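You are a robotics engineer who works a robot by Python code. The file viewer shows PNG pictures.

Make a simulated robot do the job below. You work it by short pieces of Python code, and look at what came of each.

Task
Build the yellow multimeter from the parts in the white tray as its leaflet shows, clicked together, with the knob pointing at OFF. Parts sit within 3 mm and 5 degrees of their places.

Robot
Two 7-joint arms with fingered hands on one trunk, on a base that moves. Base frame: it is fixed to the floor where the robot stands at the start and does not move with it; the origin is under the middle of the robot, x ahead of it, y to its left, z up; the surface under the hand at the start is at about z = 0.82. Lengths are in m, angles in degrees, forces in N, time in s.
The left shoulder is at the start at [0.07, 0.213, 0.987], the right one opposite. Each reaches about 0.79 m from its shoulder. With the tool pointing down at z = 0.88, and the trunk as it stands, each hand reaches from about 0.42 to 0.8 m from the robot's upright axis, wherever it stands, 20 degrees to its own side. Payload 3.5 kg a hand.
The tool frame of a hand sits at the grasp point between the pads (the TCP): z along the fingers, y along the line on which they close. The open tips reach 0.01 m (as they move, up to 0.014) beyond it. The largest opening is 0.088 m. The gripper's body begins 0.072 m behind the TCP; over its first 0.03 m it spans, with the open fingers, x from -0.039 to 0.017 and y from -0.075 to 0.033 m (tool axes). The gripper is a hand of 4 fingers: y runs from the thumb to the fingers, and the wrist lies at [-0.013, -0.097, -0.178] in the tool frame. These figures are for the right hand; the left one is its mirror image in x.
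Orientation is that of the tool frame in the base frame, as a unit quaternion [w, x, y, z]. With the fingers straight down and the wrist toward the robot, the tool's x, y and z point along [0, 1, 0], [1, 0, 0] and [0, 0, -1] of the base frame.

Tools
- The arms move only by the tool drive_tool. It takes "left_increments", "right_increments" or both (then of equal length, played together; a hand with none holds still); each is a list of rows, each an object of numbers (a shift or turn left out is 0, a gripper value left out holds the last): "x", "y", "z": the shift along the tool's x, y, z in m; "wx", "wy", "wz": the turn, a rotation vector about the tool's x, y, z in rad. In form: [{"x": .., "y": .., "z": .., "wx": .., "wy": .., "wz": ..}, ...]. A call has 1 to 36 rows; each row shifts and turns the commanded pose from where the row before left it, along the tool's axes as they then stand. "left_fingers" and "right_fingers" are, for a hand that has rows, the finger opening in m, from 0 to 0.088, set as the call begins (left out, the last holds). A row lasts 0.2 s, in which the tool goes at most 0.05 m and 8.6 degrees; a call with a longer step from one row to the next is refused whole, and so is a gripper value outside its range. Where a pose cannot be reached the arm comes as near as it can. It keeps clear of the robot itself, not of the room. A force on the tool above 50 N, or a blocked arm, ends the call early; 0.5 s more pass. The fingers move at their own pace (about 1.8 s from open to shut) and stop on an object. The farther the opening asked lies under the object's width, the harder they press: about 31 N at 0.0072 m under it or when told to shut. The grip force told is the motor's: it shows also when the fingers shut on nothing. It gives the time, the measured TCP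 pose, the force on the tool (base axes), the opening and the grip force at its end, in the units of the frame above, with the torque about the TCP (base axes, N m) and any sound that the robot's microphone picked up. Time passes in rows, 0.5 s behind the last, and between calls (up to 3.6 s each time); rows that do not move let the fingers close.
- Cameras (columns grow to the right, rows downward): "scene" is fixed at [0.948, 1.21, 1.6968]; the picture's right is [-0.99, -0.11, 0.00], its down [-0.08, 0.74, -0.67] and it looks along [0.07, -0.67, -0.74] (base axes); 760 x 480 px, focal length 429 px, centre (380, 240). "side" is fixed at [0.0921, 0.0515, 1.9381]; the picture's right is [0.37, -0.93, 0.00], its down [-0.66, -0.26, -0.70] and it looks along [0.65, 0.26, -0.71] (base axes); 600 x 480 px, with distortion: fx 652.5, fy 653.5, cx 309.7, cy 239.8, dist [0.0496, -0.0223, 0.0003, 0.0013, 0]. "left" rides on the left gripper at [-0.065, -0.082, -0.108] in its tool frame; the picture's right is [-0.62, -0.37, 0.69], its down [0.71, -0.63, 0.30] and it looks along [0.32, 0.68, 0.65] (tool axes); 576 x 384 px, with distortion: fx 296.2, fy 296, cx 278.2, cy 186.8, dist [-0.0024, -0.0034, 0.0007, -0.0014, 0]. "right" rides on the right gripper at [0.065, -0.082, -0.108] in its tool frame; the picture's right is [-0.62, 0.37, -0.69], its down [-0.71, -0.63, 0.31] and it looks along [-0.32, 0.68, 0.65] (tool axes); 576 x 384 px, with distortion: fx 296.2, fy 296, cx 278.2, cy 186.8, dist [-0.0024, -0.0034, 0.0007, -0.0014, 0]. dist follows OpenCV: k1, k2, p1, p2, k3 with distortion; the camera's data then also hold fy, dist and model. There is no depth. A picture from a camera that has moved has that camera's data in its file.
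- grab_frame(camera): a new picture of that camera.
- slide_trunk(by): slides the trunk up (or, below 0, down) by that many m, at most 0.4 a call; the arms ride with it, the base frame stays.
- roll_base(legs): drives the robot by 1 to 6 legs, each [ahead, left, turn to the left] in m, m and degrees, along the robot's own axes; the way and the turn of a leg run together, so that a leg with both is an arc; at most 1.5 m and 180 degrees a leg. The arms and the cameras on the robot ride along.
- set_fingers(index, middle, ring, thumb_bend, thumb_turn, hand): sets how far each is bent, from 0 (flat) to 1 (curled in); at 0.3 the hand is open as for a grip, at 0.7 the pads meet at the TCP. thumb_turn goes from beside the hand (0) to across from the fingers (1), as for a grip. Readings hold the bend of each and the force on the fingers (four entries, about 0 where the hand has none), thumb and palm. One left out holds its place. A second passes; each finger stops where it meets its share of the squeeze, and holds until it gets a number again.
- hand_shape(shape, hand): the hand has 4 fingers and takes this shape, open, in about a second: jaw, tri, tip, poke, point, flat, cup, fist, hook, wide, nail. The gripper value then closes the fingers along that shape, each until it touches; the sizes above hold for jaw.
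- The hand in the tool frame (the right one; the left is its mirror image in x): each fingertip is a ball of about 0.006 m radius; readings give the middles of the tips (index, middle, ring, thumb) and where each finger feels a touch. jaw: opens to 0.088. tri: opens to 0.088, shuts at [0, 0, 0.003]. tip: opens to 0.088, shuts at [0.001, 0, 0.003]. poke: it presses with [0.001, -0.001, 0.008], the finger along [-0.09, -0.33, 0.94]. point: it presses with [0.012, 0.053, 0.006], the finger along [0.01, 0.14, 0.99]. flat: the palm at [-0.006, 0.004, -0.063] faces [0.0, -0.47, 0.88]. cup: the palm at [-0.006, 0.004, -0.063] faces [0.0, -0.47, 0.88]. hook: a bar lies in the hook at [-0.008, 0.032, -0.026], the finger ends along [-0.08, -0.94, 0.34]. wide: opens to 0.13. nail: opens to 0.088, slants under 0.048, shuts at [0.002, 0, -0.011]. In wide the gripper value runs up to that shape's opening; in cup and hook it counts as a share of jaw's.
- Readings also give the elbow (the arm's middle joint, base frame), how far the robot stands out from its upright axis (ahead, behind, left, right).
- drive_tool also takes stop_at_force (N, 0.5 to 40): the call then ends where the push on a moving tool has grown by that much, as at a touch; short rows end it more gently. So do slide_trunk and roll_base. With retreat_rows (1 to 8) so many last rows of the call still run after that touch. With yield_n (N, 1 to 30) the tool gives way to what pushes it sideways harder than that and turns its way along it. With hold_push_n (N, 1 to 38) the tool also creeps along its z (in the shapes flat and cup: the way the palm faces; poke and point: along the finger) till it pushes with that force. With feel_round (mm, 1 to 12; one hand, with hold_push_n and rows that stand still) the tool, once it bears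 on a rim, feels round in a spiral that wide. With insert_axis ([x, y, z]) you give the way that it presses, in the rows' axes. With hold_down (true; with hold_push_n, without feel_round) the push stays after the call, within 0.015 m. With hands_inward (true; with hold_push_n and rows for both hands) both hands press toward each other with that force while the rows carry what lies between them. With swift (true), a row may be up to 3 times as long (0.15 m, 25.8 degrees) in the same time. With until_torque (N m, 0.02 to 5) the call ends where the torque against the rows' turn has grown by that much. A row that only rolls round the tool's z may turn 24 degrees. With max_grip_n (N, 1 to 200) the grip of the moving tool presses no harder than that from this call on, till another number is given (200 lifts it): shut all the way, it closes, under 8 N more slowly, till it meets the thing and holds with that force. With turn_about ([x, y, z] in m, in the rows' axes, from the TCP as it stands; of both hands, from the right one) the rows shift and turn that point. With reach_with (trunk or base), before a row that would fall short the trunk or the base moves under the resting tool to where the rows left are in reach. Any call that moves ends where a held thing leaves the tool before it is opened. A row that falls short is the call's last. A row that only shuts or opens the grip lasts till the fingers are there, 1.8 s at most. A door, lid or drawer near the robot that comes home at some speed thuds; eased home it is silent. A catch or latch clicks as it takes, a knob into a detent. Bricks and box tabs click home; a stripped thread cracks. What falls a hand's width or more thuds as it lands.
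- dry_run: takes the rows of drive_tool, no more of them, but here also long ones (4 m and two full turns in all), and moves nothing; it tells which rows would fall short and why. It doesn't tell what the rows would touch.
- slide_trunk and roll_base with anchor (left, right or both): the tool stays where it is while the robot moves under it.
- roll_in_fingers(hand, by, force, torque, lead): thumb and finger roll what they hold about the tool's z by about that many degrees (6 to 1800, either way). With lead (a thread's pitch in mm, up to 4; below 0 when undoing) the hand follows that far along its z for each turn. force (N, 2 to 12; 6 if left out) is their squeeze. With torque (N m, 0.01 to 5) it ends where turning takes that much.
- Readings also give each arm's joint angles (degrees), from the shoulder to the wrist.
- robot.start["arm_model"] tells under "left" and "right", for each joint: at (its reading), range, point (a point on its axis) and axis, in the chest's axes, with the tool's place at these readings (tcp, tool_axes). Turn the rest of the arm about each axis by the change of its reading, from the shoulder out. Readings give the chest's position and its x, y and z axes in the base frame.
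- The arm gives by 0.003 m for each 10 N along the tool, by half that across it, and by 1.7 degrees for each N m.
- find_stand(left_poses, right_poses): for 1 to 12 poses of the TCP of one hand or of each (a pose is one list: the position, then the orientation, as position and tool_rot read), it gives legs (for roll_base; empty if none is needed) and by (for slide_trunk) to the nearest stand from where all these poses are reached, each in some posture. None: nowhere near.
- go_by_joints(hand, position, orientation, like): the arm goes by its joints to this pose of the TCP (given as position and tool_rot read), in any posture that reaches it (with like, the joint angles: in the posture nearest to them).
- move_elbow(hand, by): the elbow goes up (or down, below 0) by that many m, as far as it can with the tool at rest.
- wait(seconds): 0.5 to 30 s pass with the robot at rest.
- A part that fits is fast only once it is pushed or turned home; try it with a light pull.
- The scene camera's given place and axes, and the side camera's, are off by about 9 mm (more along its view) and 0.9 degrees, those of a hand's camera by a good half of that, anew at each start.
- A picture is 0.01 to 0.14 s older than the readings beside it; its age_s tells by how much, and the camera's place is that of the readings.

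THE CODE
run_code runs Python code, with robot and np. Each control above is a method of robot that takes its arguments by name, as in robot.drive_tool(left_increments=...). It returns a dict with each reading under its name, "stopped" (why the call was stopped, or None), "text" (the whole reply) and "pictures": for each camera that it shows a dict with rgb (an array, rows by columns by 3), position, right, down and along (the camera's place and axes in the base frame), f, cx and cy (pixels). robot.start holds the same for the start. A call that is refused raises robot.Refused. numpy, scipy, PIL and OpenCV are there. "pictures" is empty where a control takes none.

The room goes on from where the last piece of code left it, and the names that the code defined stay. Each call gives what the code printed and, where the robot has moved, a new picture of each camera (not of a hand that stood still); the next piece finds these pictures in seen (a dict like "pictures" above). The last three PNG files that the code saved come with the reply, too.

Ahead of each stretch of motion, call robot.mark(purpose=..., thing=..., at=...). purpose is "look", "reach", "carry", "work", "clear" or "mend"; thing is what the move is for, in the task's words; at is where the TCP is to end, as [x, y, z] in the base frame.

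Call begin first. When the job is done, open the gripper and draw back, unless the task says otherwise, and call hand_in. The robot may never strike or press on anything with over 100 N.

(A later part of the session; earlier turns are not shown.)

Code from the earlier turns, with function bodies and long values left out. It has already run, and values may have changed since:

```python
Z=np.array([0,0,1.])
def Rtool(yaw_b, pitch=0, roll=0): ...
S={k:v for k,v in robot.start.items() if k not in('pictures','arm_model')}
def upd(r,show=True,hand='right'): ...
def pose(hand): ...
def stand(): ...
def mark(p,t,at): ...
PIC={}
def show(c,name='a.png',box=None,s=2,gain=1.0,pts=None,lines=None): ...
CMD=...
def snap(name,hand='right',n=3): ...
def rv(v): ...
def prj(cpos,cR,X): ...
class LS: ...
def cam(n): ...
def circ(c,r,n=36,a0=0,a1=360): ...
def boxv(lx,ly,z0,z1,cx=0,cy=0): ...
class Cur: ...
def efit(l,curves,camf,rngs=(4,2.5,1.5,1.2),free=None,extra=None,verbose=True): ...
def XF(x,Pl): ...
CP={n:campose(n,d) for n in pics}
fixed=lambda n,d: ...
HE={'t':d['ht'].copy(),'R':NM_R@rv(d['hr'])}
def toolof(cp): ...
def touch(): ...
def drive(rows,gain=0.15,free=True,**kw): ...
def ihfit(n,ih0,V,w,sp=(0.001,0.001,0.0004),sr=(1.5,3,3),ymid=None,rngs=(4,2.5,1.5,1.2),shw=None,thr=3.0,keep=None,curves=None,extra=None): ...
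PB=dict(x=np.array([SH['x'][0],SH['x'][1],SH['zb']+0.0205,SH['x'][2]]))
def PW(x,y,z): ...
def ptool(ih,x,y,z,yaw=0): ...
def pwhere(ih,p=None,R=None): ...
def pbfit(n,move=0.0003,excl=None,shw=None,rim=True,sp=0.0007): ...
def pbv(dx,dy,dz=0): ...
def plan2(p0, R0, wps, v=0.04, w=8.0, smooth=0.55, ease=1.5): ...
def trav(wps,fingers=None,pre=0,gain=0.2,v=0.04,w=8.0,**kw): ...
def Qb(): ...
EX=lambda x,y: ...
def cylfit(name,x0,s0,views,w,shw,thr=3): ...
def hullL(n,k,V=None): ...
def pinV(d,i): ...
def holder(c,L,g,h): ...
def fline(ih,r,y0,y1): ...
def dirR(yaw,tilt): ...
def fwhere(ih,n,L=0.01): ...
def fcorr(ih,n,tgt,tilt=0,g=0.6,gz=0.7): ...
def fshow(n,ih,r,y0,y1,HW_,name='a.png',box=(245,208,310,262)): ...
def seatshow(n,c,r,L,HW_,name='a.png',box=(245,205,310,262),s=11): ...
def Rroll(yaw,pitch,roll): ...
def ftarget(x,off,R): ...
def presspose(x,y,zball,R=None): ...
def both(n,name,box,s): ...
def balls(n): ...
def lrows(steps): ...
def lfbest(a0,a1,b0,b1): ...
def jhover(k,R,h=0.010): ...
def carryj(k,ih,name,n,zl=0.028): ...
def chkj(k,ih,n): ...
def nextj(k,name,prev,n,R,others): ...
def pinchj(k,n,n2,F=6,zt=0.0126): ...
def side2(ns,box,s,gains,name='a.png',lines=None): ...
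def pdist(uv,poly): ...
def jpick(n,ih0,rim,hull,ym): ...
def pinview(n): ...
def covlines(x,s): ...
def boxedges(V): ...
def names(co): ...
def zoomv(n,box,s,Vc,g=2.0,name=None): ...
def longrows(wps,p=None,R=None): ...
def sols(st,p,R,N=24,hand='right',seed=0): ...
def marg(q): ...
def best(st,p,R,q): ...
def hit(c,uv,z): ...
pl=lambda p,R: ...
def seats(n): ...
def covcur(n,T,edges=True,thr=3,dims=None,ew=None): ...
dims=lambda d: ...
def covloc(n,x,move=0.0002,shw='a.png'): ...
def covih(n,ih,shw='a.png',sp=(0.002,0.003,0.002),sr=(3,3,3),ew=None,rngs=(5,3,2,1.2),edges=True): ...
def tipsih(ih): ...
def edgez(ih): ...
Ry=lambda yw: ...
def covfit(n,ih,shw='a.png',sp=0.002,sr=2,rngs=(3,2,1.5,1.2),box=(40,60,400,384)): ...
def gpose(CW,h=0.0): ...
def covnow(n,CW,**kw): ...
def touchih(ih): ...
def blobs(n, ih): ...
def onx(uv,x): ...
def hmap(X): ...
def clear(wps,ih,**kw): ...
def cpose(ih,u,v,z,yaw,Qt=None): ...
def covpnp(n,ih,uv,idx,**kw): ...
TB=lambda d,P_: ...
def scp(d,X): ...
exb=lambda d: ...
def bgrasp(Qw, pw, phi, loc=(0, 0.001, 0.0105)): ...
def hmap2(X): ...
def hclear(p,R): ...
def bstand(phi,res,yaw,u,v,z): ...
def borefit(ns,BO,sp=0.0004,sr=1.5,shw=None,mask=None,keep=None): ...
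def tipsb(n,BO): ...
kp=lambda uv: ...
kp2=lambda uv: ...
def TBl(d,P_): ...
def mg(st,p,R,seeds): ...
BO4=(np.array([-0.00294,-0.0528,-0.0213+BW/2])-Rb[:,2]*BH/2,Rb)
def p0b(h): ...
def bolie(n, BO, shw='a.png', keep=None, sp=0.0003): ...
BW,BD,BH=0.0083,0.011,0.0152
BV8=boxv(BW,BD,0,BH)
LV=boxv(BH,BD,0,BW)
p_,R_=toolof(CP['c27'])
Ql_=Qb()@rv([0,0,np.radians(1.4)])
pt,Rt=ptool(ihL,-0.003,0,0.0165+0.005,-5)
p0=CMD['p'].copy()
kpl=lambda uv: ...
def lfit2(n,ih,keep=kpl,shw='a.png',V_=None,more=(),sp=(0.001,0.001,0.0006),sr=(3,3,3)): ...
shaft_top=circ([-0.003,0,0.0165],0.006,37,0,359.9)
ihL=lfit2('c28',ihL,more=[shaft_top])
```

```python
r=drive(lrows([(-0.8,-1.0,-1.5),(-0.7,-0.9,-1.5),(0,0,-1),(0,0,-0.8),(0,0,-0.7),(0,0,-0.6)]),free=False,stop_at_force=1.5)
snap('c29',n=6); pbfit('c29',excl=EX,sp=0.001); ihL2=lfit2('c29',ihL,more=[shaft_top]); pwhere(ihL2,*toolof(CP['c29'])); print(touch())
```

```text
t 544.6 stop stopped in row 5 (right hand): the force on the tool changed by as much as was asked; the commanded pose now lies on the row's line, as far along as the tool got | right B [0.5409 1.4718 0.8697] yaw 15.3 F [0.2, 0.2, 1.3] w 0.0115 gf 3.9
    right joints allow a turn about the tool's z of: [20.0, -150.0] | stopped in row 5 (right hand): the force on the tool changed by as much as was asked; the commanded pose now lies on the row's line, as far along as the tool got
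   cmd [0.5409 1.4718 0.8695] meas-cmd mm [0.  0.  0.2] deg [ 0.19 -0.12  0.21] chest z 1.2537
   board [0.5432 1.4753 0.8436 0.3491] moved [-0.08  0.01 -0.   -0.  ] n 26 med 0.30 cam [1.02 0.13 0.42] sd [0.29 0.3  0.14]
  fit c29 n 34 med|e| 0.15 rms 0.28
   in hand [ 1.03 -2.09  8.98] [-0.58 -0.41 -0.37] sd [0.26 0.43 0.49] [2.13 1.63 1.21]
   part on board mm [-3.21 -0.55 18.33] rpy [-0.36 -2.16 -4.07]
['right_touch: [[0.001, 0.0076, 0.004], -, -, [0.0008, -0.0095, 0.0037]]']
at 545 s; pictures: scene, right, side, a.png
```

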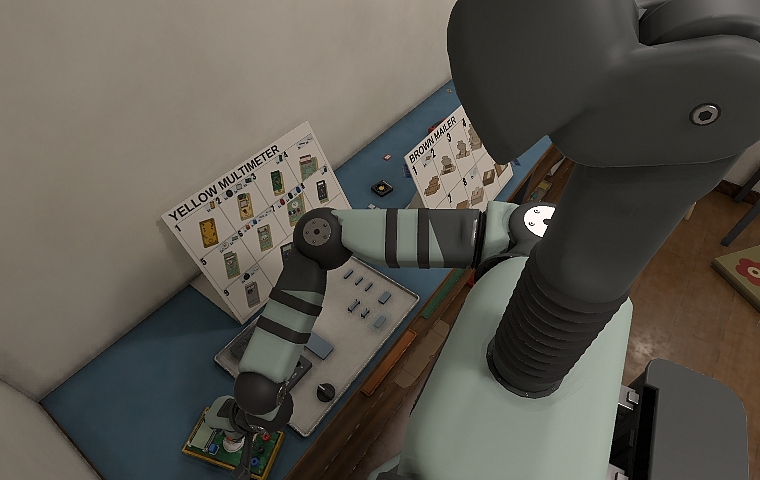

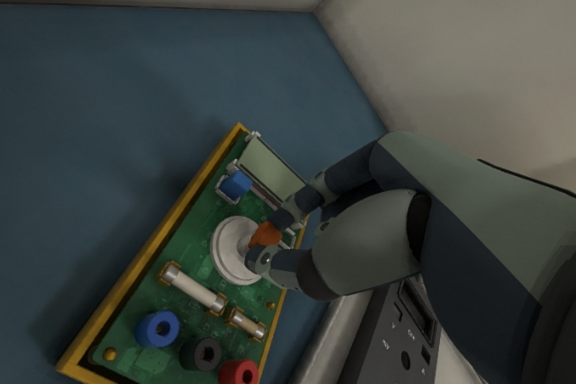

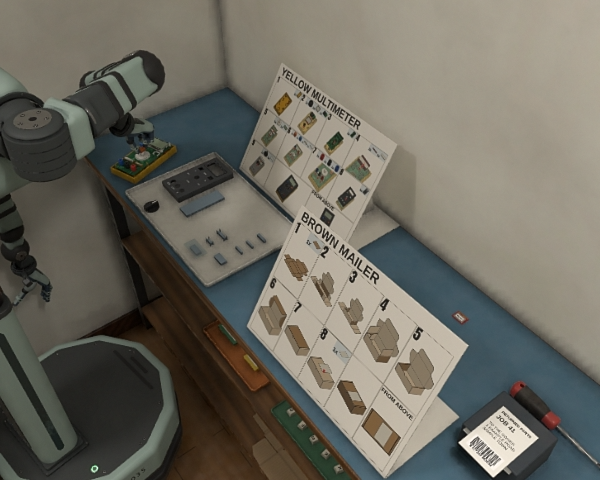

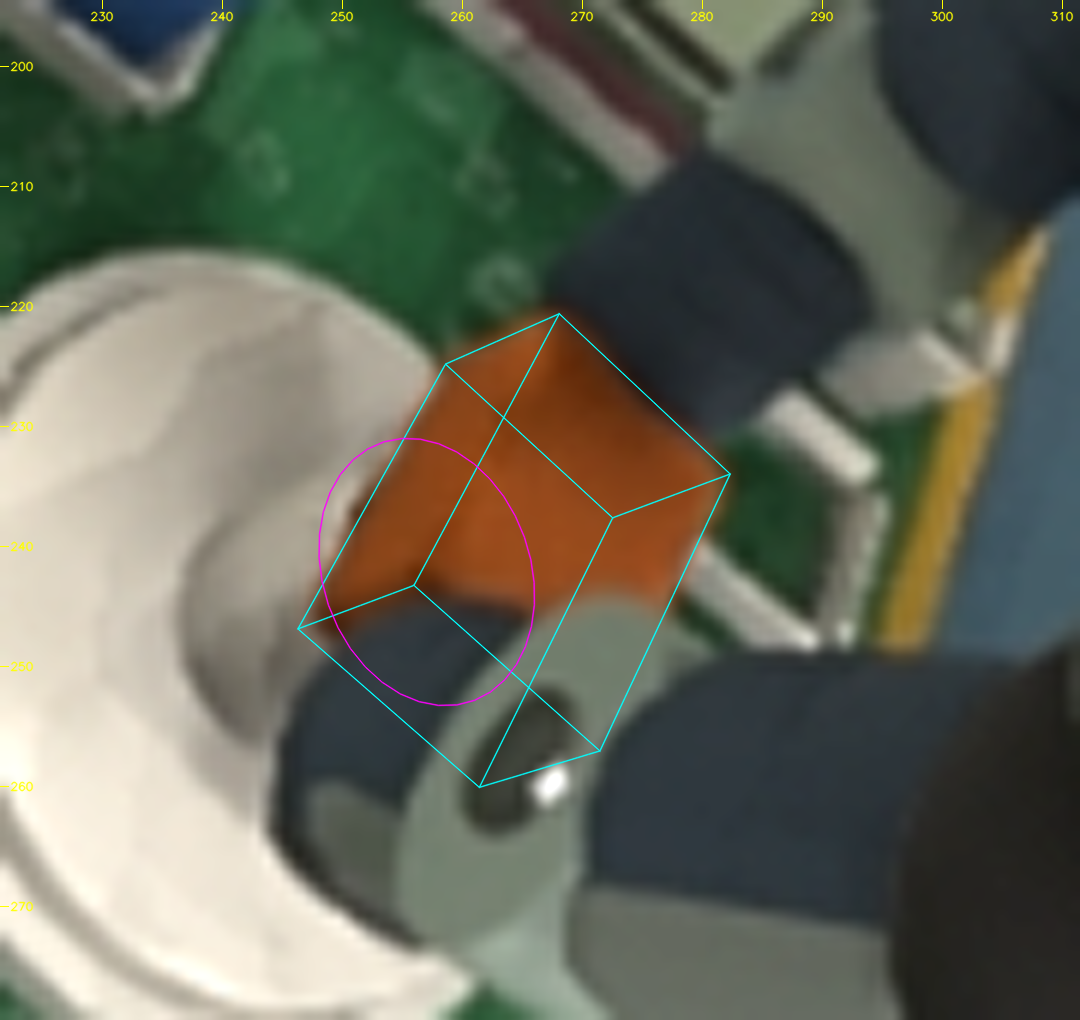

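```python
r=drive(lrows([(0,0.2,-0.8),(0,0.1,-0.8),(0,0,-0.7)]),free=False,stop_at_force=2.2)
snap('c30',n=6); pbfit('c30',excl=EX,sp=0.001); ihL3=lfit2('c30',ihL,more=[shaft_top]); pwhere(ihL3,*toolof(CP['c30'])); print(touch(),S['right_finger forces'])
```

```text
t 545.9 stop stopped in row 3 (right hand): the force on the tool changed by as much as was asked; the commanded pose now lies on the row's line, as far along as the tool got | right B [0.5412 1.4718 0.8695] yaw 15.3 F [0.5, -1.0, -0.5] w 0.0115 gf 3.6
    right joints allow a turn about the tool's z of: [20.0, -150.0] | stopped in row 3 (right hand): the force on the tool changed by as much as was asked; the commanded pose now lies on the row's line, as far along as the tool got
   cmd [0.5408 1.4721 0.8695] meas-cmd mm [ 0.3 -0.3  0. ] deg [ 0.19 -0.12  0.21] chest z 1.2537
   board [0.5431 1.4753 0.8436 0.3479] moved [-0.06  0.   -0.   -0.07] n 28 med 0.29 cam [0.82 0.2  0.59] sd [0.29 0.3  0.14]
  fit c30 n 35 med|e| 0.16 rms 0.27
   in hand [ 0.93 -1.99  8.97] [-0.57 -0.63 -0.48] sd [0.26 0.43 0.48] [2.12 1.59 1.2 ]
   part on board mm [-3.06 -0.63 18.31] rpy [-0.64 -2.2  -3.88]
['right_touch: [[0.0007, 0.008, 0.004], -, -, [0.0009, -0.009, 0.003]]'] [3.6, 0.0, 0.1, 0.1, 3.9, 0.0]
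at 546 s; pictures: scene, side, a.png
```

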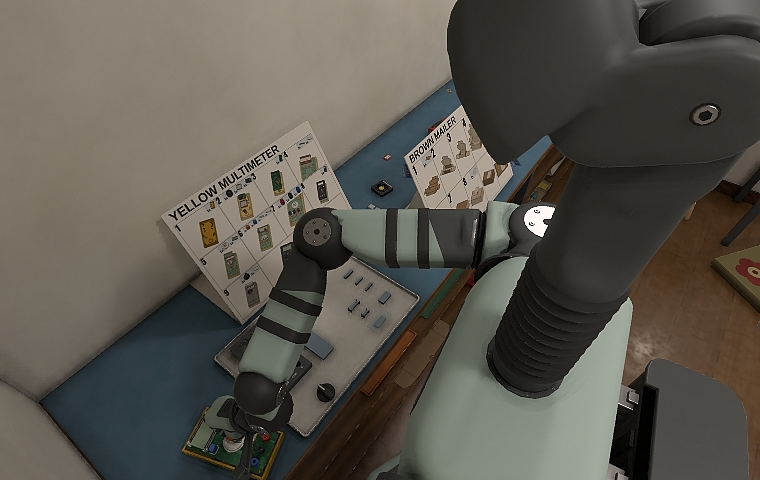

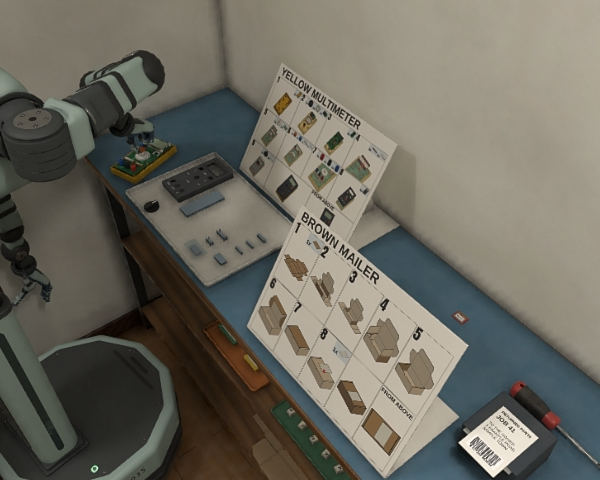

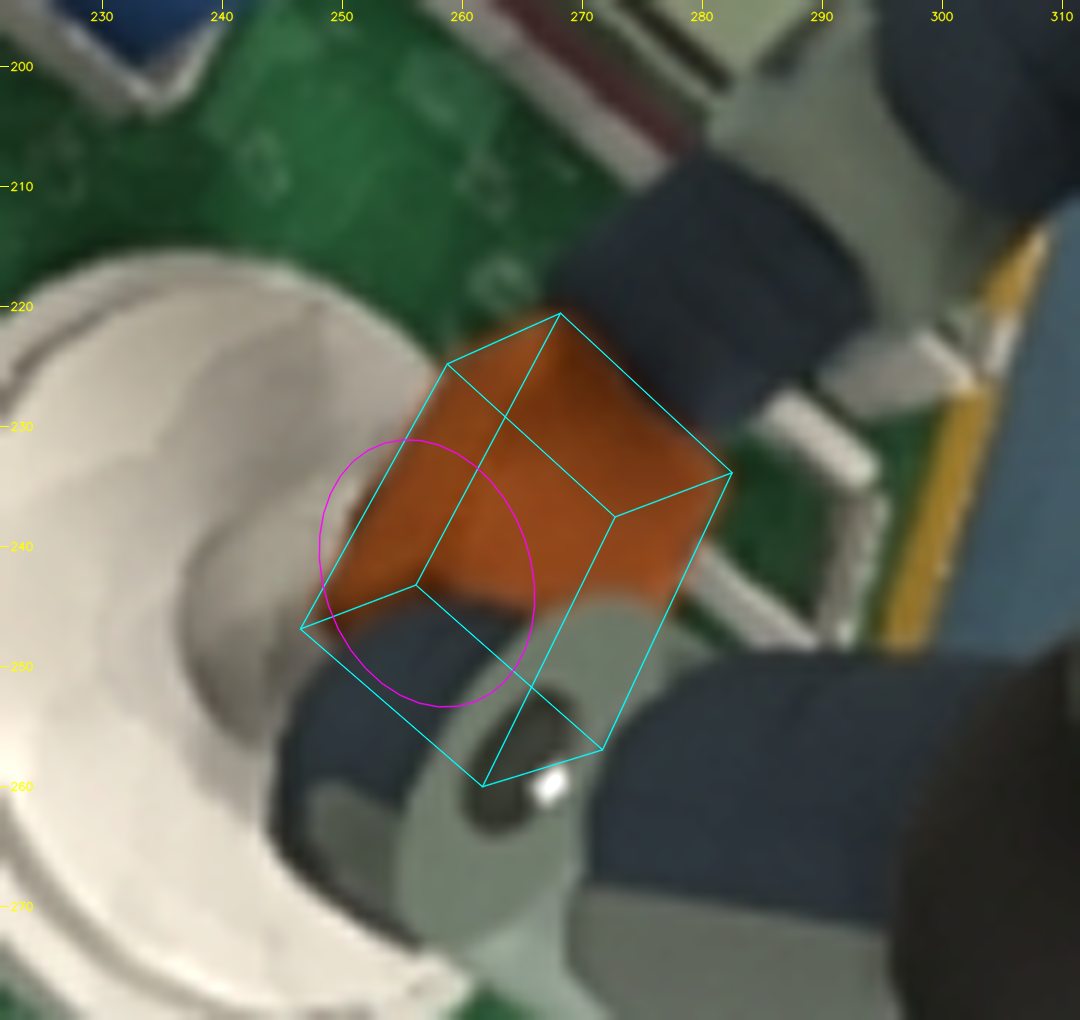

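```python
p0=CMD['p'].copy(); pe=PW(0.004,-0.004,0.056)
mark('mend','orange button',pe)
r=trav([(p0+Z*0.016,CMD['R'],0.008),(pe,Rtool(62,0,12))],fingers=0.025,pre=3)
snap('c31',n=6); pbfit('c31',excl=EX,sp=0.001)
r=upd(robot.roll_base(legs=[[0,0,14]],anchor='right')); print(stand(),S['right_joint angles']); CMD['p'],CMD['R']=pose('right')
snap('c32',n=6); pbfit('c32',excl=EX,sp=0.001)
def lieon(ns,c0,yaw0,shw='a.png',keep=None,sp=(0.001,0.001,0.0006),syaw=4):
    l=LS(); l.add('c',c0,sp); l.add('a',[yaw0],syaw); T=lambda d,P_:XF(PB['x'],np.asarray(P_)@rv([0,0,np.radians(d['a'][0])]).T+d['c'])
    cs=[Cur(n,lambda d:T(d,LV),(0.8,0,-0.8),hull=True,mask=True,thr=4,step=1.5,keep=keep) for n in ns]; d=efit(l,cs,fixed,rngs=(3,2,1.5,1.2))
    print('   lies at',(d['c']*1e3).round(2),d['a'].round(1),'sd',(l.sd['c']*1e3).round(2)); n=ns[-1]; c=prj(*cam(n),T(d,[[0,0,0.004]]))[0]
    show(PIC[n],shw,(c[0]-45,c[1]-40,c[0]+45,c[1]+40),12,1.7,lines=[prj(*cam(n),e) for e in boxedges(T(d,LV))]+[(prj(*cam(n),XF(PB['x'],shaft_top)),(255,0,255))]); return d['c'].copy(),float(d['a'][0])
cL,aL=lieon(['c31','c32'],[-0.0025,-0.0008,0.017],-4)
```

```text
t 549.9 stop None | right B [0.5493 1.4728 0.9006] yaw 62.4 F [-0.5, -0.8, 0.3] w 0.0231 gf 0.1
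    right joints allow a turn about the tool's z of: [80.0, -90.0]
   cmd [0.5483 1.4729 0.8996] meas-cmd mm [ 1.  -0.1  1. ] deg [-0.01  0.21  0.37] chest z 1.2537
   board [0.5431 1.4754 0.8436 0.3511] moved [-0.03  0.07  0.    0.18] n 45 med 0.28 cam [ 0.53 -0.48 -0.37] sd [0.3  0.31 0.15]
t 552.5 stop None | right B [0.5487 1.4731 0.9006] yaw 62.4 F [1.1, -0.9, 0.9] w 0.0231 gf 0.1
(np.float64(0.13097851837780472), np.float64(1.2836591555874772), np.float64(23.0), 1.2537) [99.6, 18.4, 45.0, 103.7, 11.7, 16.5, -49.1]
   board [0.5431 1.4754 0.8436 0.3511] moved [-0.02  0.01 -0.    0.  ] n 43 med 0.27 cam [0.42 0.09 0.39] sd [0.3  0.31 0.15]
  fit c31 n 47 med|e| 0.11 rms 0.14
  fit c32 n 45 med|e| 0.11 rms 0.15
   lies at [-2.86 -1.98 17.79] [-4.8] sd [0.21 0.08 0.39]
at 553 s; pictures: scene, right, left, side, a.png
```

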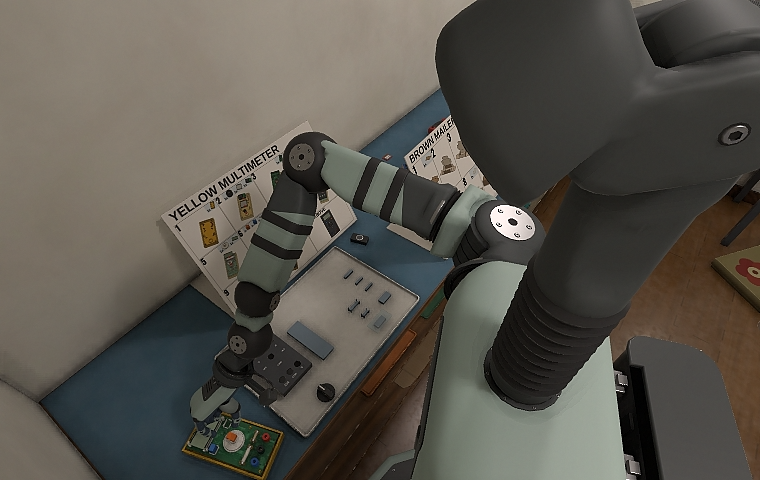

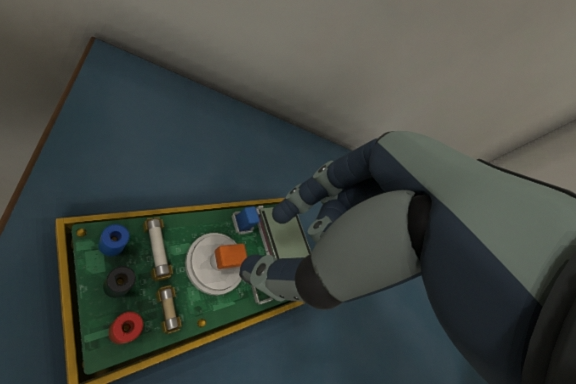

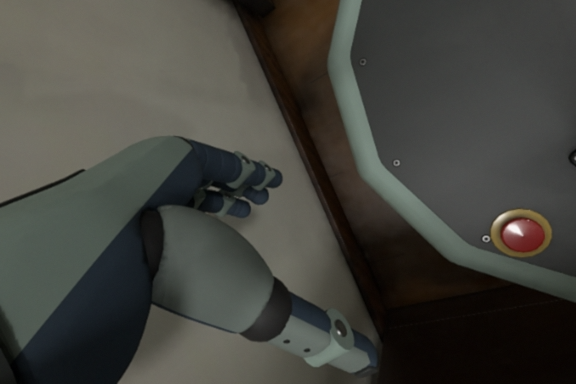

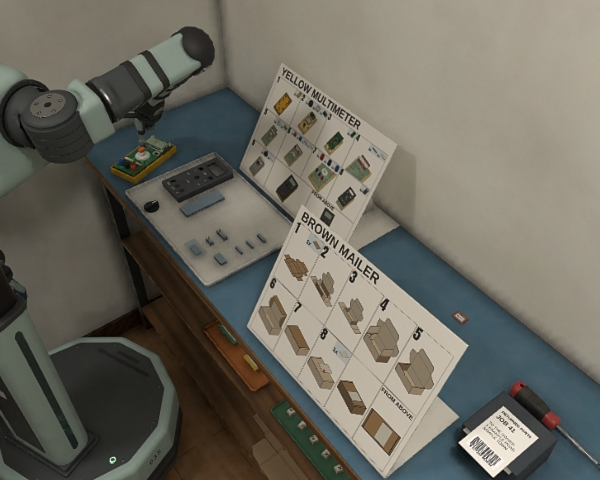

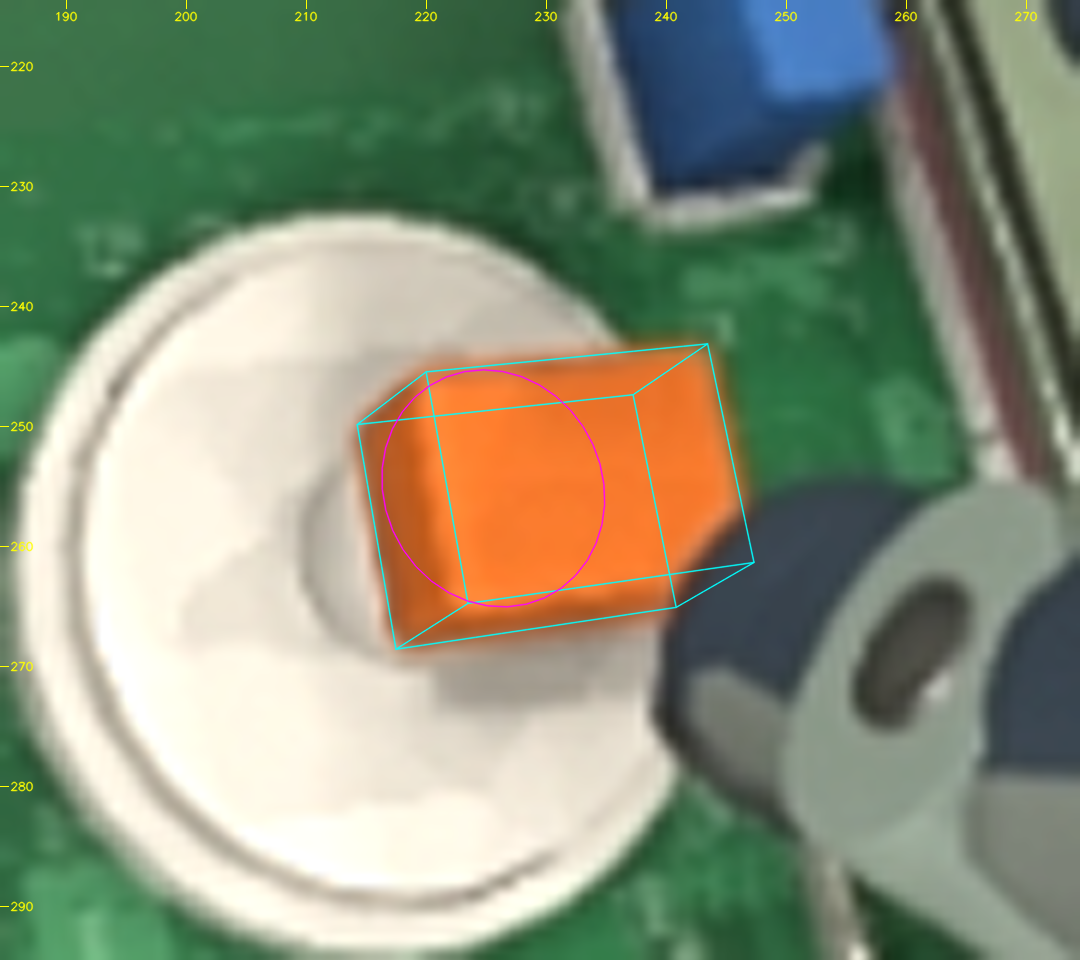

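```python
R1b=Rtool(np.degrees(PB['x'][3])+aL+90,0,42); LOC1=np.array([0.0037,0,0.0047]); PIN0=np.array([0.0005,-0.0007,0.003])
def p1b(cL,aL): return PW(*(cL+rv([0,0,np.radians(aL)])@LOC1))-R1b@PIN0
pg=p1b(cL,aL); ph=pg-R1b[:,2]*0.015; e_=toolof(CP['c32'])[0]-CMD['p']
wps=[(pg-R1b[:,2]*0.028+Z*0.003,R1b),(ph-e_*0.5,R1b,0.007)]
_,Pn,Rn=plan2(CMD['p'],CMD['R'],wps); print([float(hclear(p,R).min()) for p,R in zip(Pn,Rn)],hclear(pg,R1b))
Rs1=Rtool(np.degrees(PB['x'][3])+90,0,-48); ps1=PW(0.0244,-0.0242,0.0113)-Rs1@PIN0; print(hclear(ps1,Rs1))
print(robot.dry_run(right_increments=longrows([w[:2] for w in wps]+[(pg,R1b),(pg+Z*0.02,R1b),(pg+Z*0.025,Rtool(107)),(ps1+Z*0.025,Rs1),(ps1,Rs1)]))['text'][:300])
```

```text
[55.0, 54.0, 42.0, 41.0, 39.0, 38.0, 37.0, 35.0, 32.0, 27.0, 22.0, 20.0] [  8.   9.  30.  84.  84.  29.  22.  23.  22.  38. 144. 141. 114.]
[ 23.  41.  54.  85. 112.  58.   4.   3.  14.  47.  34.  70.  99.]
every row is in reach
right fingertips at the last pose, as now bent (base frame): [[1.247, 0.979, 0.854], [1.216, 0.962, 0.888], [1.22, 0.959, 0.903], [1.239, 0.942, 0.854]]
at 553 s; pictures: scene, side
```

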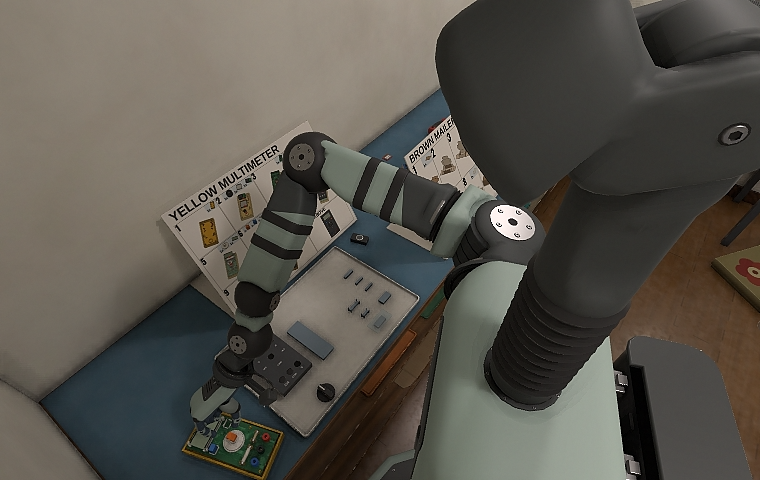

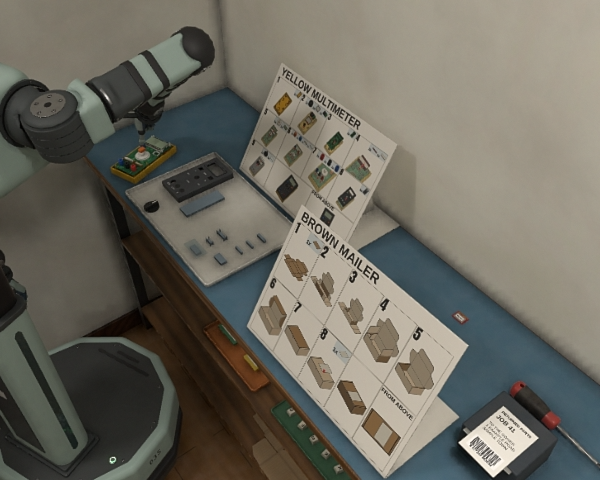

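```python
R1b=Rtool(np.degrees(PB['x'][3])+aL+90,0,44); pg=p1b(cL,aL); ph=pg-R1b[:,2]*0.015
mark('mend','orange button',pg)
r=trav([(pg-R1b[:,2]*0.028+Z*0.003,R1b),(ph-e_*0.5,R1b,0.007)]); print(S['right_joint angles'])
snap('c33',n=6); pbfit('c33',excl=EX,sp=0.001)
cL,aL=lieon(['c31','c32','c33'],cL,aL,sp=(0.0005,0.0005,0.0005),syaw=2)
def pinpt(n):
    p,R=toolof(CP[n]); pp=R.T@(PW(*(cL+rv([0,0,np.radians(aL)])@LOC1))-p); print('   pinch point in tool',(pp*1e3).round(2),'tips',S['right_fingertips'][0],S['right_fingertips'][3],touch()); return pp
pp=pinpt('c33')
```

```text
t 555.7 stop None | right B [0.5572 1.4785 0.8775] yaw 105.2 F [-0.7, 0.4, 0.2] w 0.0231 gf 0.1
    right joints allow a turn about the tool's z of: [100.0, 0.0]
   cmd [0.5567 1.4775 0.8786] meas-cmd mm [ 0.5  1.  -1.1] deg [-0.12 -0.08 -0.12] chest z 1.2537
[73.7, -1.4, 44.3, 27.7, -1.3, -77.9, -64.5]
   board [0.543  1.4754 0.8436 0.3493] moved [-0.11  0.   -0.   -0.11] n 18 med 0.23 cam [1.22 0.05 1.14] sd [0.3  0.32 0.27]
  fit c31 n 47 med|e| 0.11 rms 0.14
  fit c32 n 45 med|e| 0.12 rms 0.17
  fit c33 n 42 med|e| 0.09 rms 0.18
   lies at [-2.52 -1.94 17.3 ] [-4.8] sd [0.04 0.04 0.08]
   pinch point in tool [ 0.4  -1.15 19.61] tips [0.0004, 0.0197, 0.0036] [0.001, -0.0189, 0.0026] []
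at 556 s; pictures: scene, right, side, a.png
```

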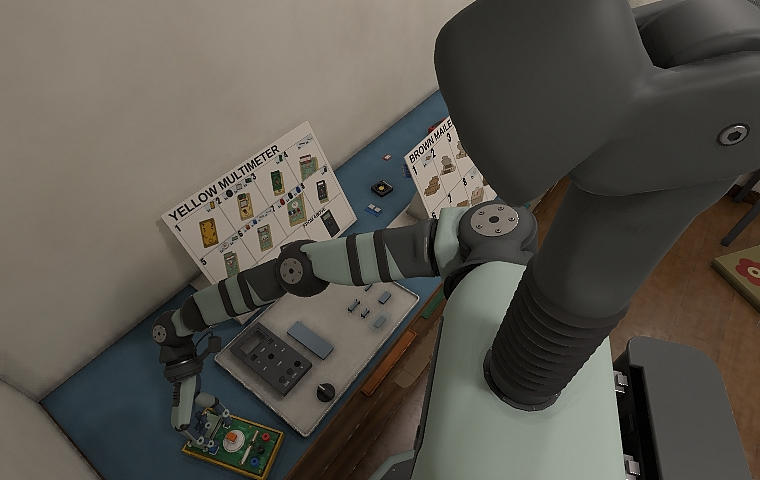

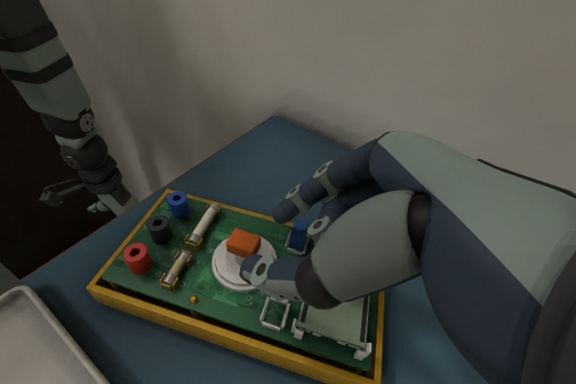

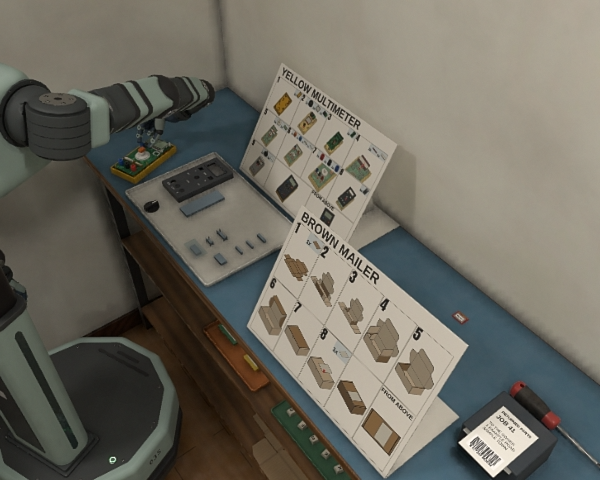

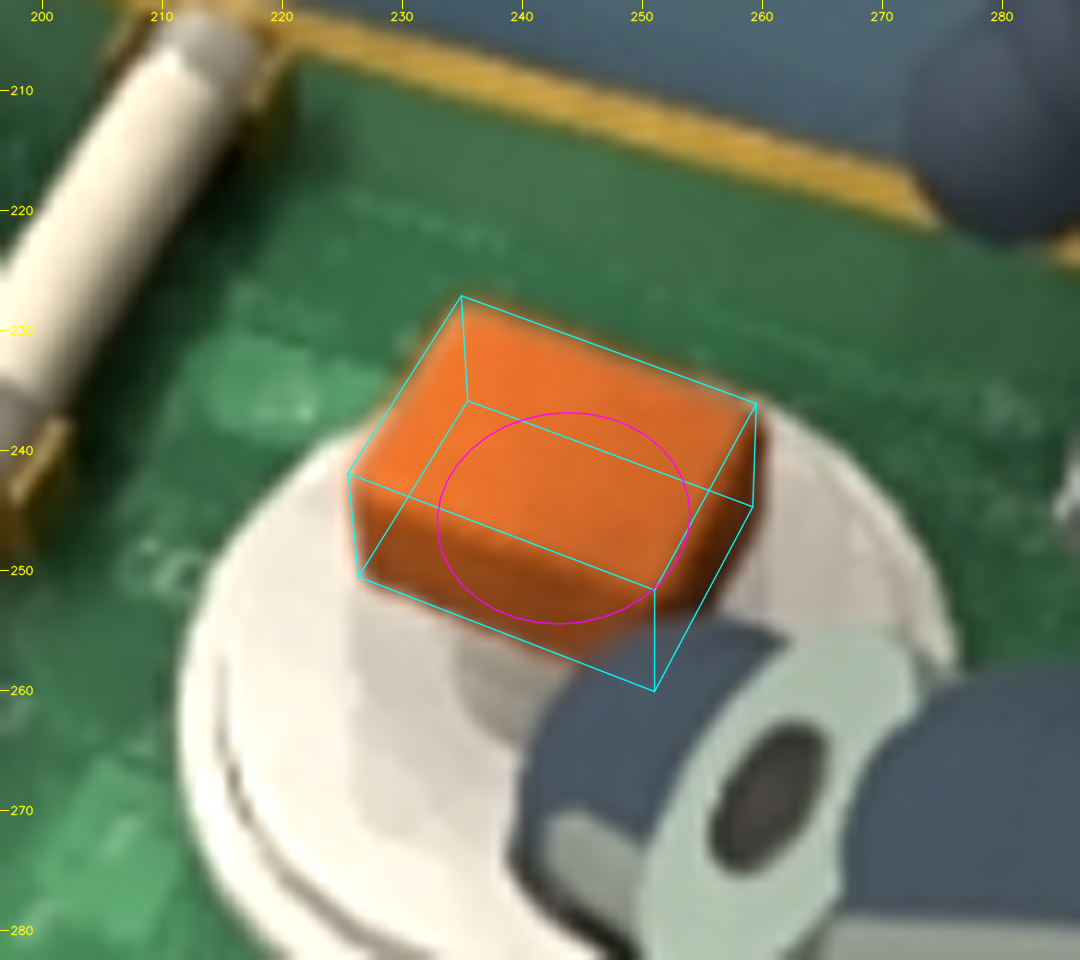

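```python
import inspect
print(S['text'])
print(cL,aL,LOC1,PIN0,pp)
print(LV, BV8)
show(PIC['c33'],'a.png',(100,80,460,340),3,1.5,lines=[prj(*cam('c33'),e) for e in boxedges(XF(PB['x'],LV@rv([0,0,np.radians(aL)]).T+cL))])
```

```text
clock: 555.7
left_position: [0.8623, 1.279, 0.4609]
left_tool_rot: [-0.24, 0.71, 0.64, -0.169]
left_contact_force: [-0.1, -0.8, -0.2]
left_wrist_torque: [0.01, -0.02, -0.02]
left_grip_width: 0.0878
left_gripper_force: 0.0
left_shape: jaw
left_bend: [0.3, 0.3, 0.3, 0.3, 0.97]
left_finger forces: [0.1, 0.0, 0.0, 0.0, 0.0, 0.0]
left_fingertips: [[-0.0049, 0.0497, 0.0019], [0.0092, 0.05, 0.0035], [0.0231, 0.0502, 0.0002], [-0.0001, -0.0494, 0.0011]]
left_joint angles: [6.1, 3.8, -2.2, 11.3, -0.1, 8.2, 2.6]
left_elbow: [0.8751, 1.2545, 0.9571]
right_position: [1.2374, 0.9825, 0.8775]
right_tool_rot: [-0.371, 0.127, 0.919, 0.05]
right_contact_force: [-0.7, 0.4, 0.2]
right_wrist_torque: [0.02, -0.01, 0.05]
right_grip_width: 0.0231
right_gripper_force: 0.1
right_shape: tip
right_bend: [0.57, 0.93, 0.95, 0.59, 1.0]
right_finger forces: [0.0, 0.1, 0.0, 0.0, 0.0, 0.0]
right_fingertips: [[0.0004, 0.0197, 0.0036], [-0.0066, -0.0031, -0.0395], [-0.0214, -0.0059, -0.0453], [0.001, -0.0189, 0.0026]]
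right_joint angles: [73.7, -1.4, 44.3, 27.7, -1.3, -77.9, -64.5]
right_elbow: [1.0887, 0.8024, 1.1509]
right joints allow a turn about the tool's z of: [100.0, 0.0]
trunk travel left (down, up): [-0.817, 0.023]
robot x, y, heading: [0.7716, 1.0342, -7.9]
stands out: [0.641, 0.265, 0.296, 0.276]
chest position: [0.7726, 1.0341, 1.2537]
chest axes: [[0.9905, -0.1377, -0.0024], [0.1377, 0.9905, -0.0005], [0.0024, 0.0002, 1.0]]
[-0.0025 -0.0019  0.0173] -4.769126190282823 [0.0037 0.     0.0047] [ 0.0005 -0.0007  0.003 ] [ 0.0004 -0.0012  0.0196]
[[-0.0076 -0.0055  0.    ]
 [ 0.0076 -0.0055  0.    ]
 [ 0.0076  0.0055  0.    ]
 [-0.0076  0.0055  0.    ]
 [-0.0076 -0.0055  0.0083]
 [ 0.0076 -0.0055  0.0083]
 [ 0.0076  0.0055  0.0083]
 [-0.0076  0.0055  0.0083]] [[-0.0042 -0.0055  0.    ]
 [ 0.0042 -0.0055  0.    ]
 [ 0.0042  0.0055  0.    ]
 [-0.0042  0.0055  0.    ]
 [-0.0042 -0.0055  0.0152]
 [ 0.0042 -0.0055  0.0152]
 [ 0.0042  0.0055  0.0152]
 [-0.0042  0.0055  0.0152]]
at 556 s; pictures: a.png
```

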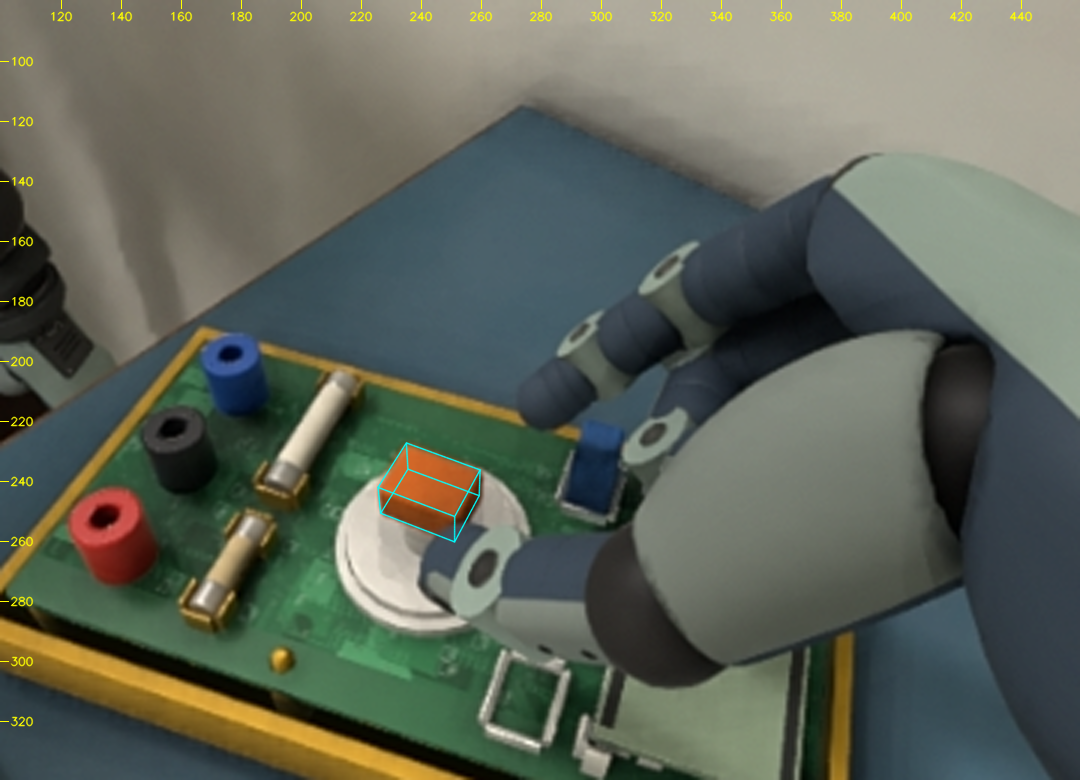

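```python
d=pp-PIN0
mark('mend','orange button',CMD['p']+CMD['R']@d)
fr=[0.2,0.2,0.18,0.15,0.12,0.09,0.06]
r=drive([dict(x=float(d[0]*f),y=float(d[1]*f),z=float(d[2]*f)) for f in fr],free=False,stop_at_force=2.5)
snap('c34'); pbfit('c34',excl=EX); pp=pinpt('c34'); print(balls('c34').round(1))
show(PIC['c34'],'a.png',(200,160,360,300),7,1.6,lines=[prj(*cam('c34'),e) for e in boxedges(XF(PB['x'],LV@rv([0,0,np.radians(aL)]).T+cL))])
```

```text
t 557.4 stop None | right B [0.5448 1.4736 0.8652] yaw 105.2 F [0.4, 0.1, 0.4] w 0.0231 gf 0.1
    right joints allow a turn about the tool's z of: [110.0, 0.0]
   cmd [0.5459 1.4743 0.8664] meas-cmd mm [-1.1 -0.7 -1.2] deg [-0.09 -0.07 -0.1 ] chest z 1.2537
   board [0.5428 1.4754 0.8436 0.3474] moved [-0.18 -0.01 -0.   -0.11] n 12 med 0.14 cam [0.99 0.07 0.32] sd [0.29 0.33 0.36]
   pinch point in tool [ 0.09 -0.22  1.55] tips [0.0004, 0.0197, 0.0036] [0.001, -0.0189, 0.0026] []
[[  1.1  17.7  20.7]
 [ 34.1  -7.8  47. ]
 [ 48.5 -11.8  40.9]
 [ -1.7 -20.8  21.9]]
at 557 s; pictures: scene, right, side, a.png
```

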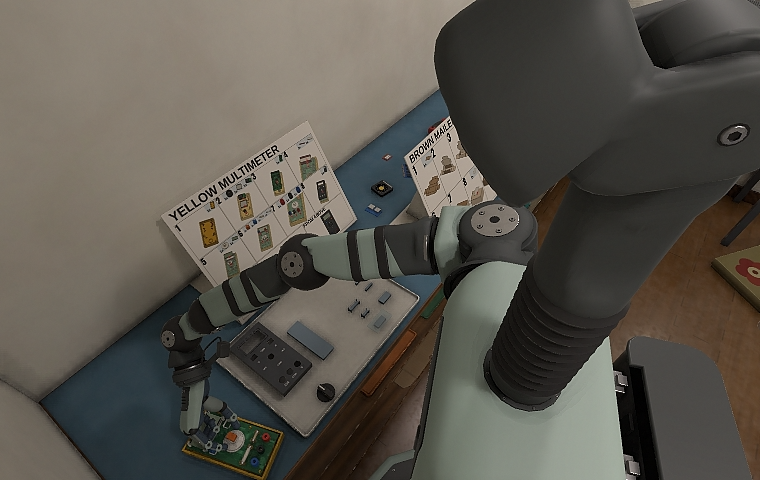

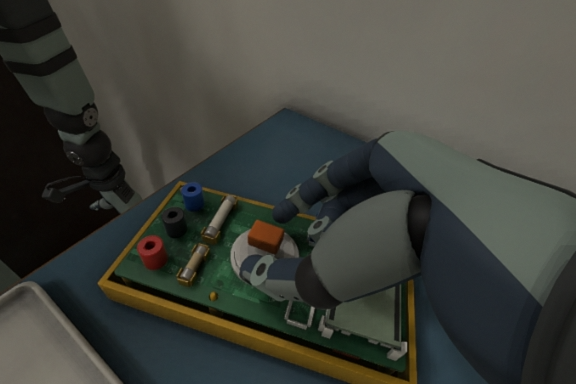

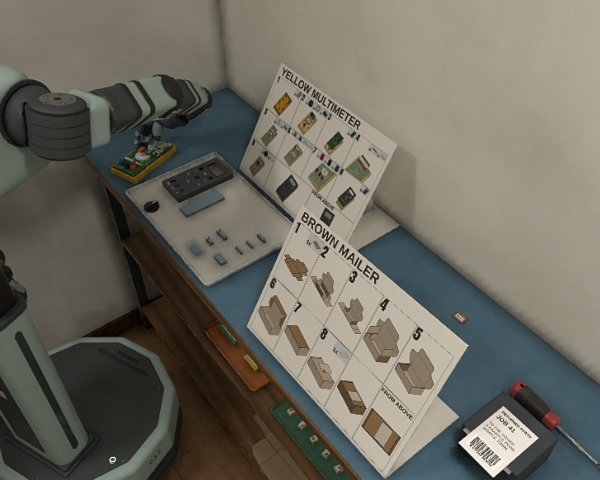

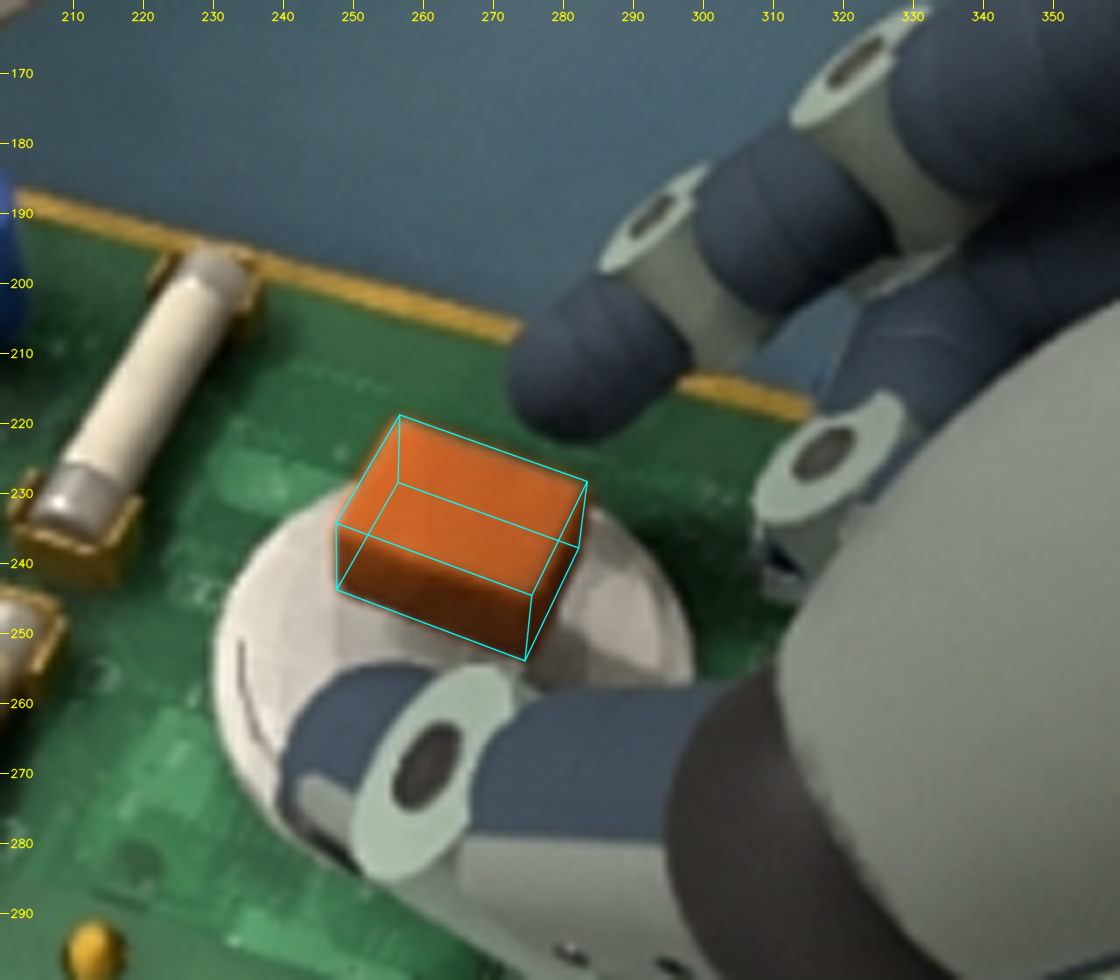

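```python
r=drive(lrows([(0.6,0,1.0)])+[{}]*6,right_fingers=0.0,max_grip_n=5,gain=0)
print(S['right_fingertips'],S['right_finger forces'],touch())
snap('c35'); pbfit('c35',excl=EX); pp=pinpt('c35'); print(balls('c35').round(1))
show(PIC['c35'],'a.png',(200,160,360,300),7,1.6,lines=[prj(*cam('c35'),e) for e in boxedges(XF(PB['x'],LV@rv([0,0,np.radians(aL)]).T+cL))])
```

```text
t 559.0 stop None | right B [0.5439 1.4754 0.8671] yaw 105.2 F [-0.4, 0.8, -0.2] w 0.0042 gf 4.8
    right joints allow a turn about the tool's z of: [110.0, 0.0]
   cmd [0.5464 1.4745 0.8674] meas-cmd mm [-2.5  1.  -0.3] deg [-0.09 -0.07 -0.1 ] chest z 1.2537
[[0.0015, 0.0072, 0.0038], [-0.0069, -0.0024, -0.0453], [-0.021, -0.0063, -0.0514], [0.0003, -0.0128, 0.0028]] [5.7, 0.0, 0.1, 0.0, 5.7, 0.1] ['right_touch: [[0.001, 0.0037, 0.0036], -, -, [-0.0005, -0.0083, 0.003]]']
   board [0.5427 1.4755 0.8436 0.3488] moved [-0.09  0.07 -0.    0.08] n 18 med 0.19 cam [ 0.53 -0.36  0.2 ] sd [0.29 0.31 0.29]
   pinch point in tool [-0.97 -0.92  2.22] tips [0.0015, 0.0072, 0.0038] [0.0003, -0.0128, 0.0028] ['right_touch: [[0.001, 0.0037, 0.0036], -, -, [-0.0005, -0.0083, 0.003]]']
[[ -1.    6.1  22.6]
 [ 38.1  -6.8  52.2]
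 [ 52.1 -11.9  46.8]
 [ -1.1 -14.   22.5]]
at 559 s; pictures: scene, right, side, a.png
```

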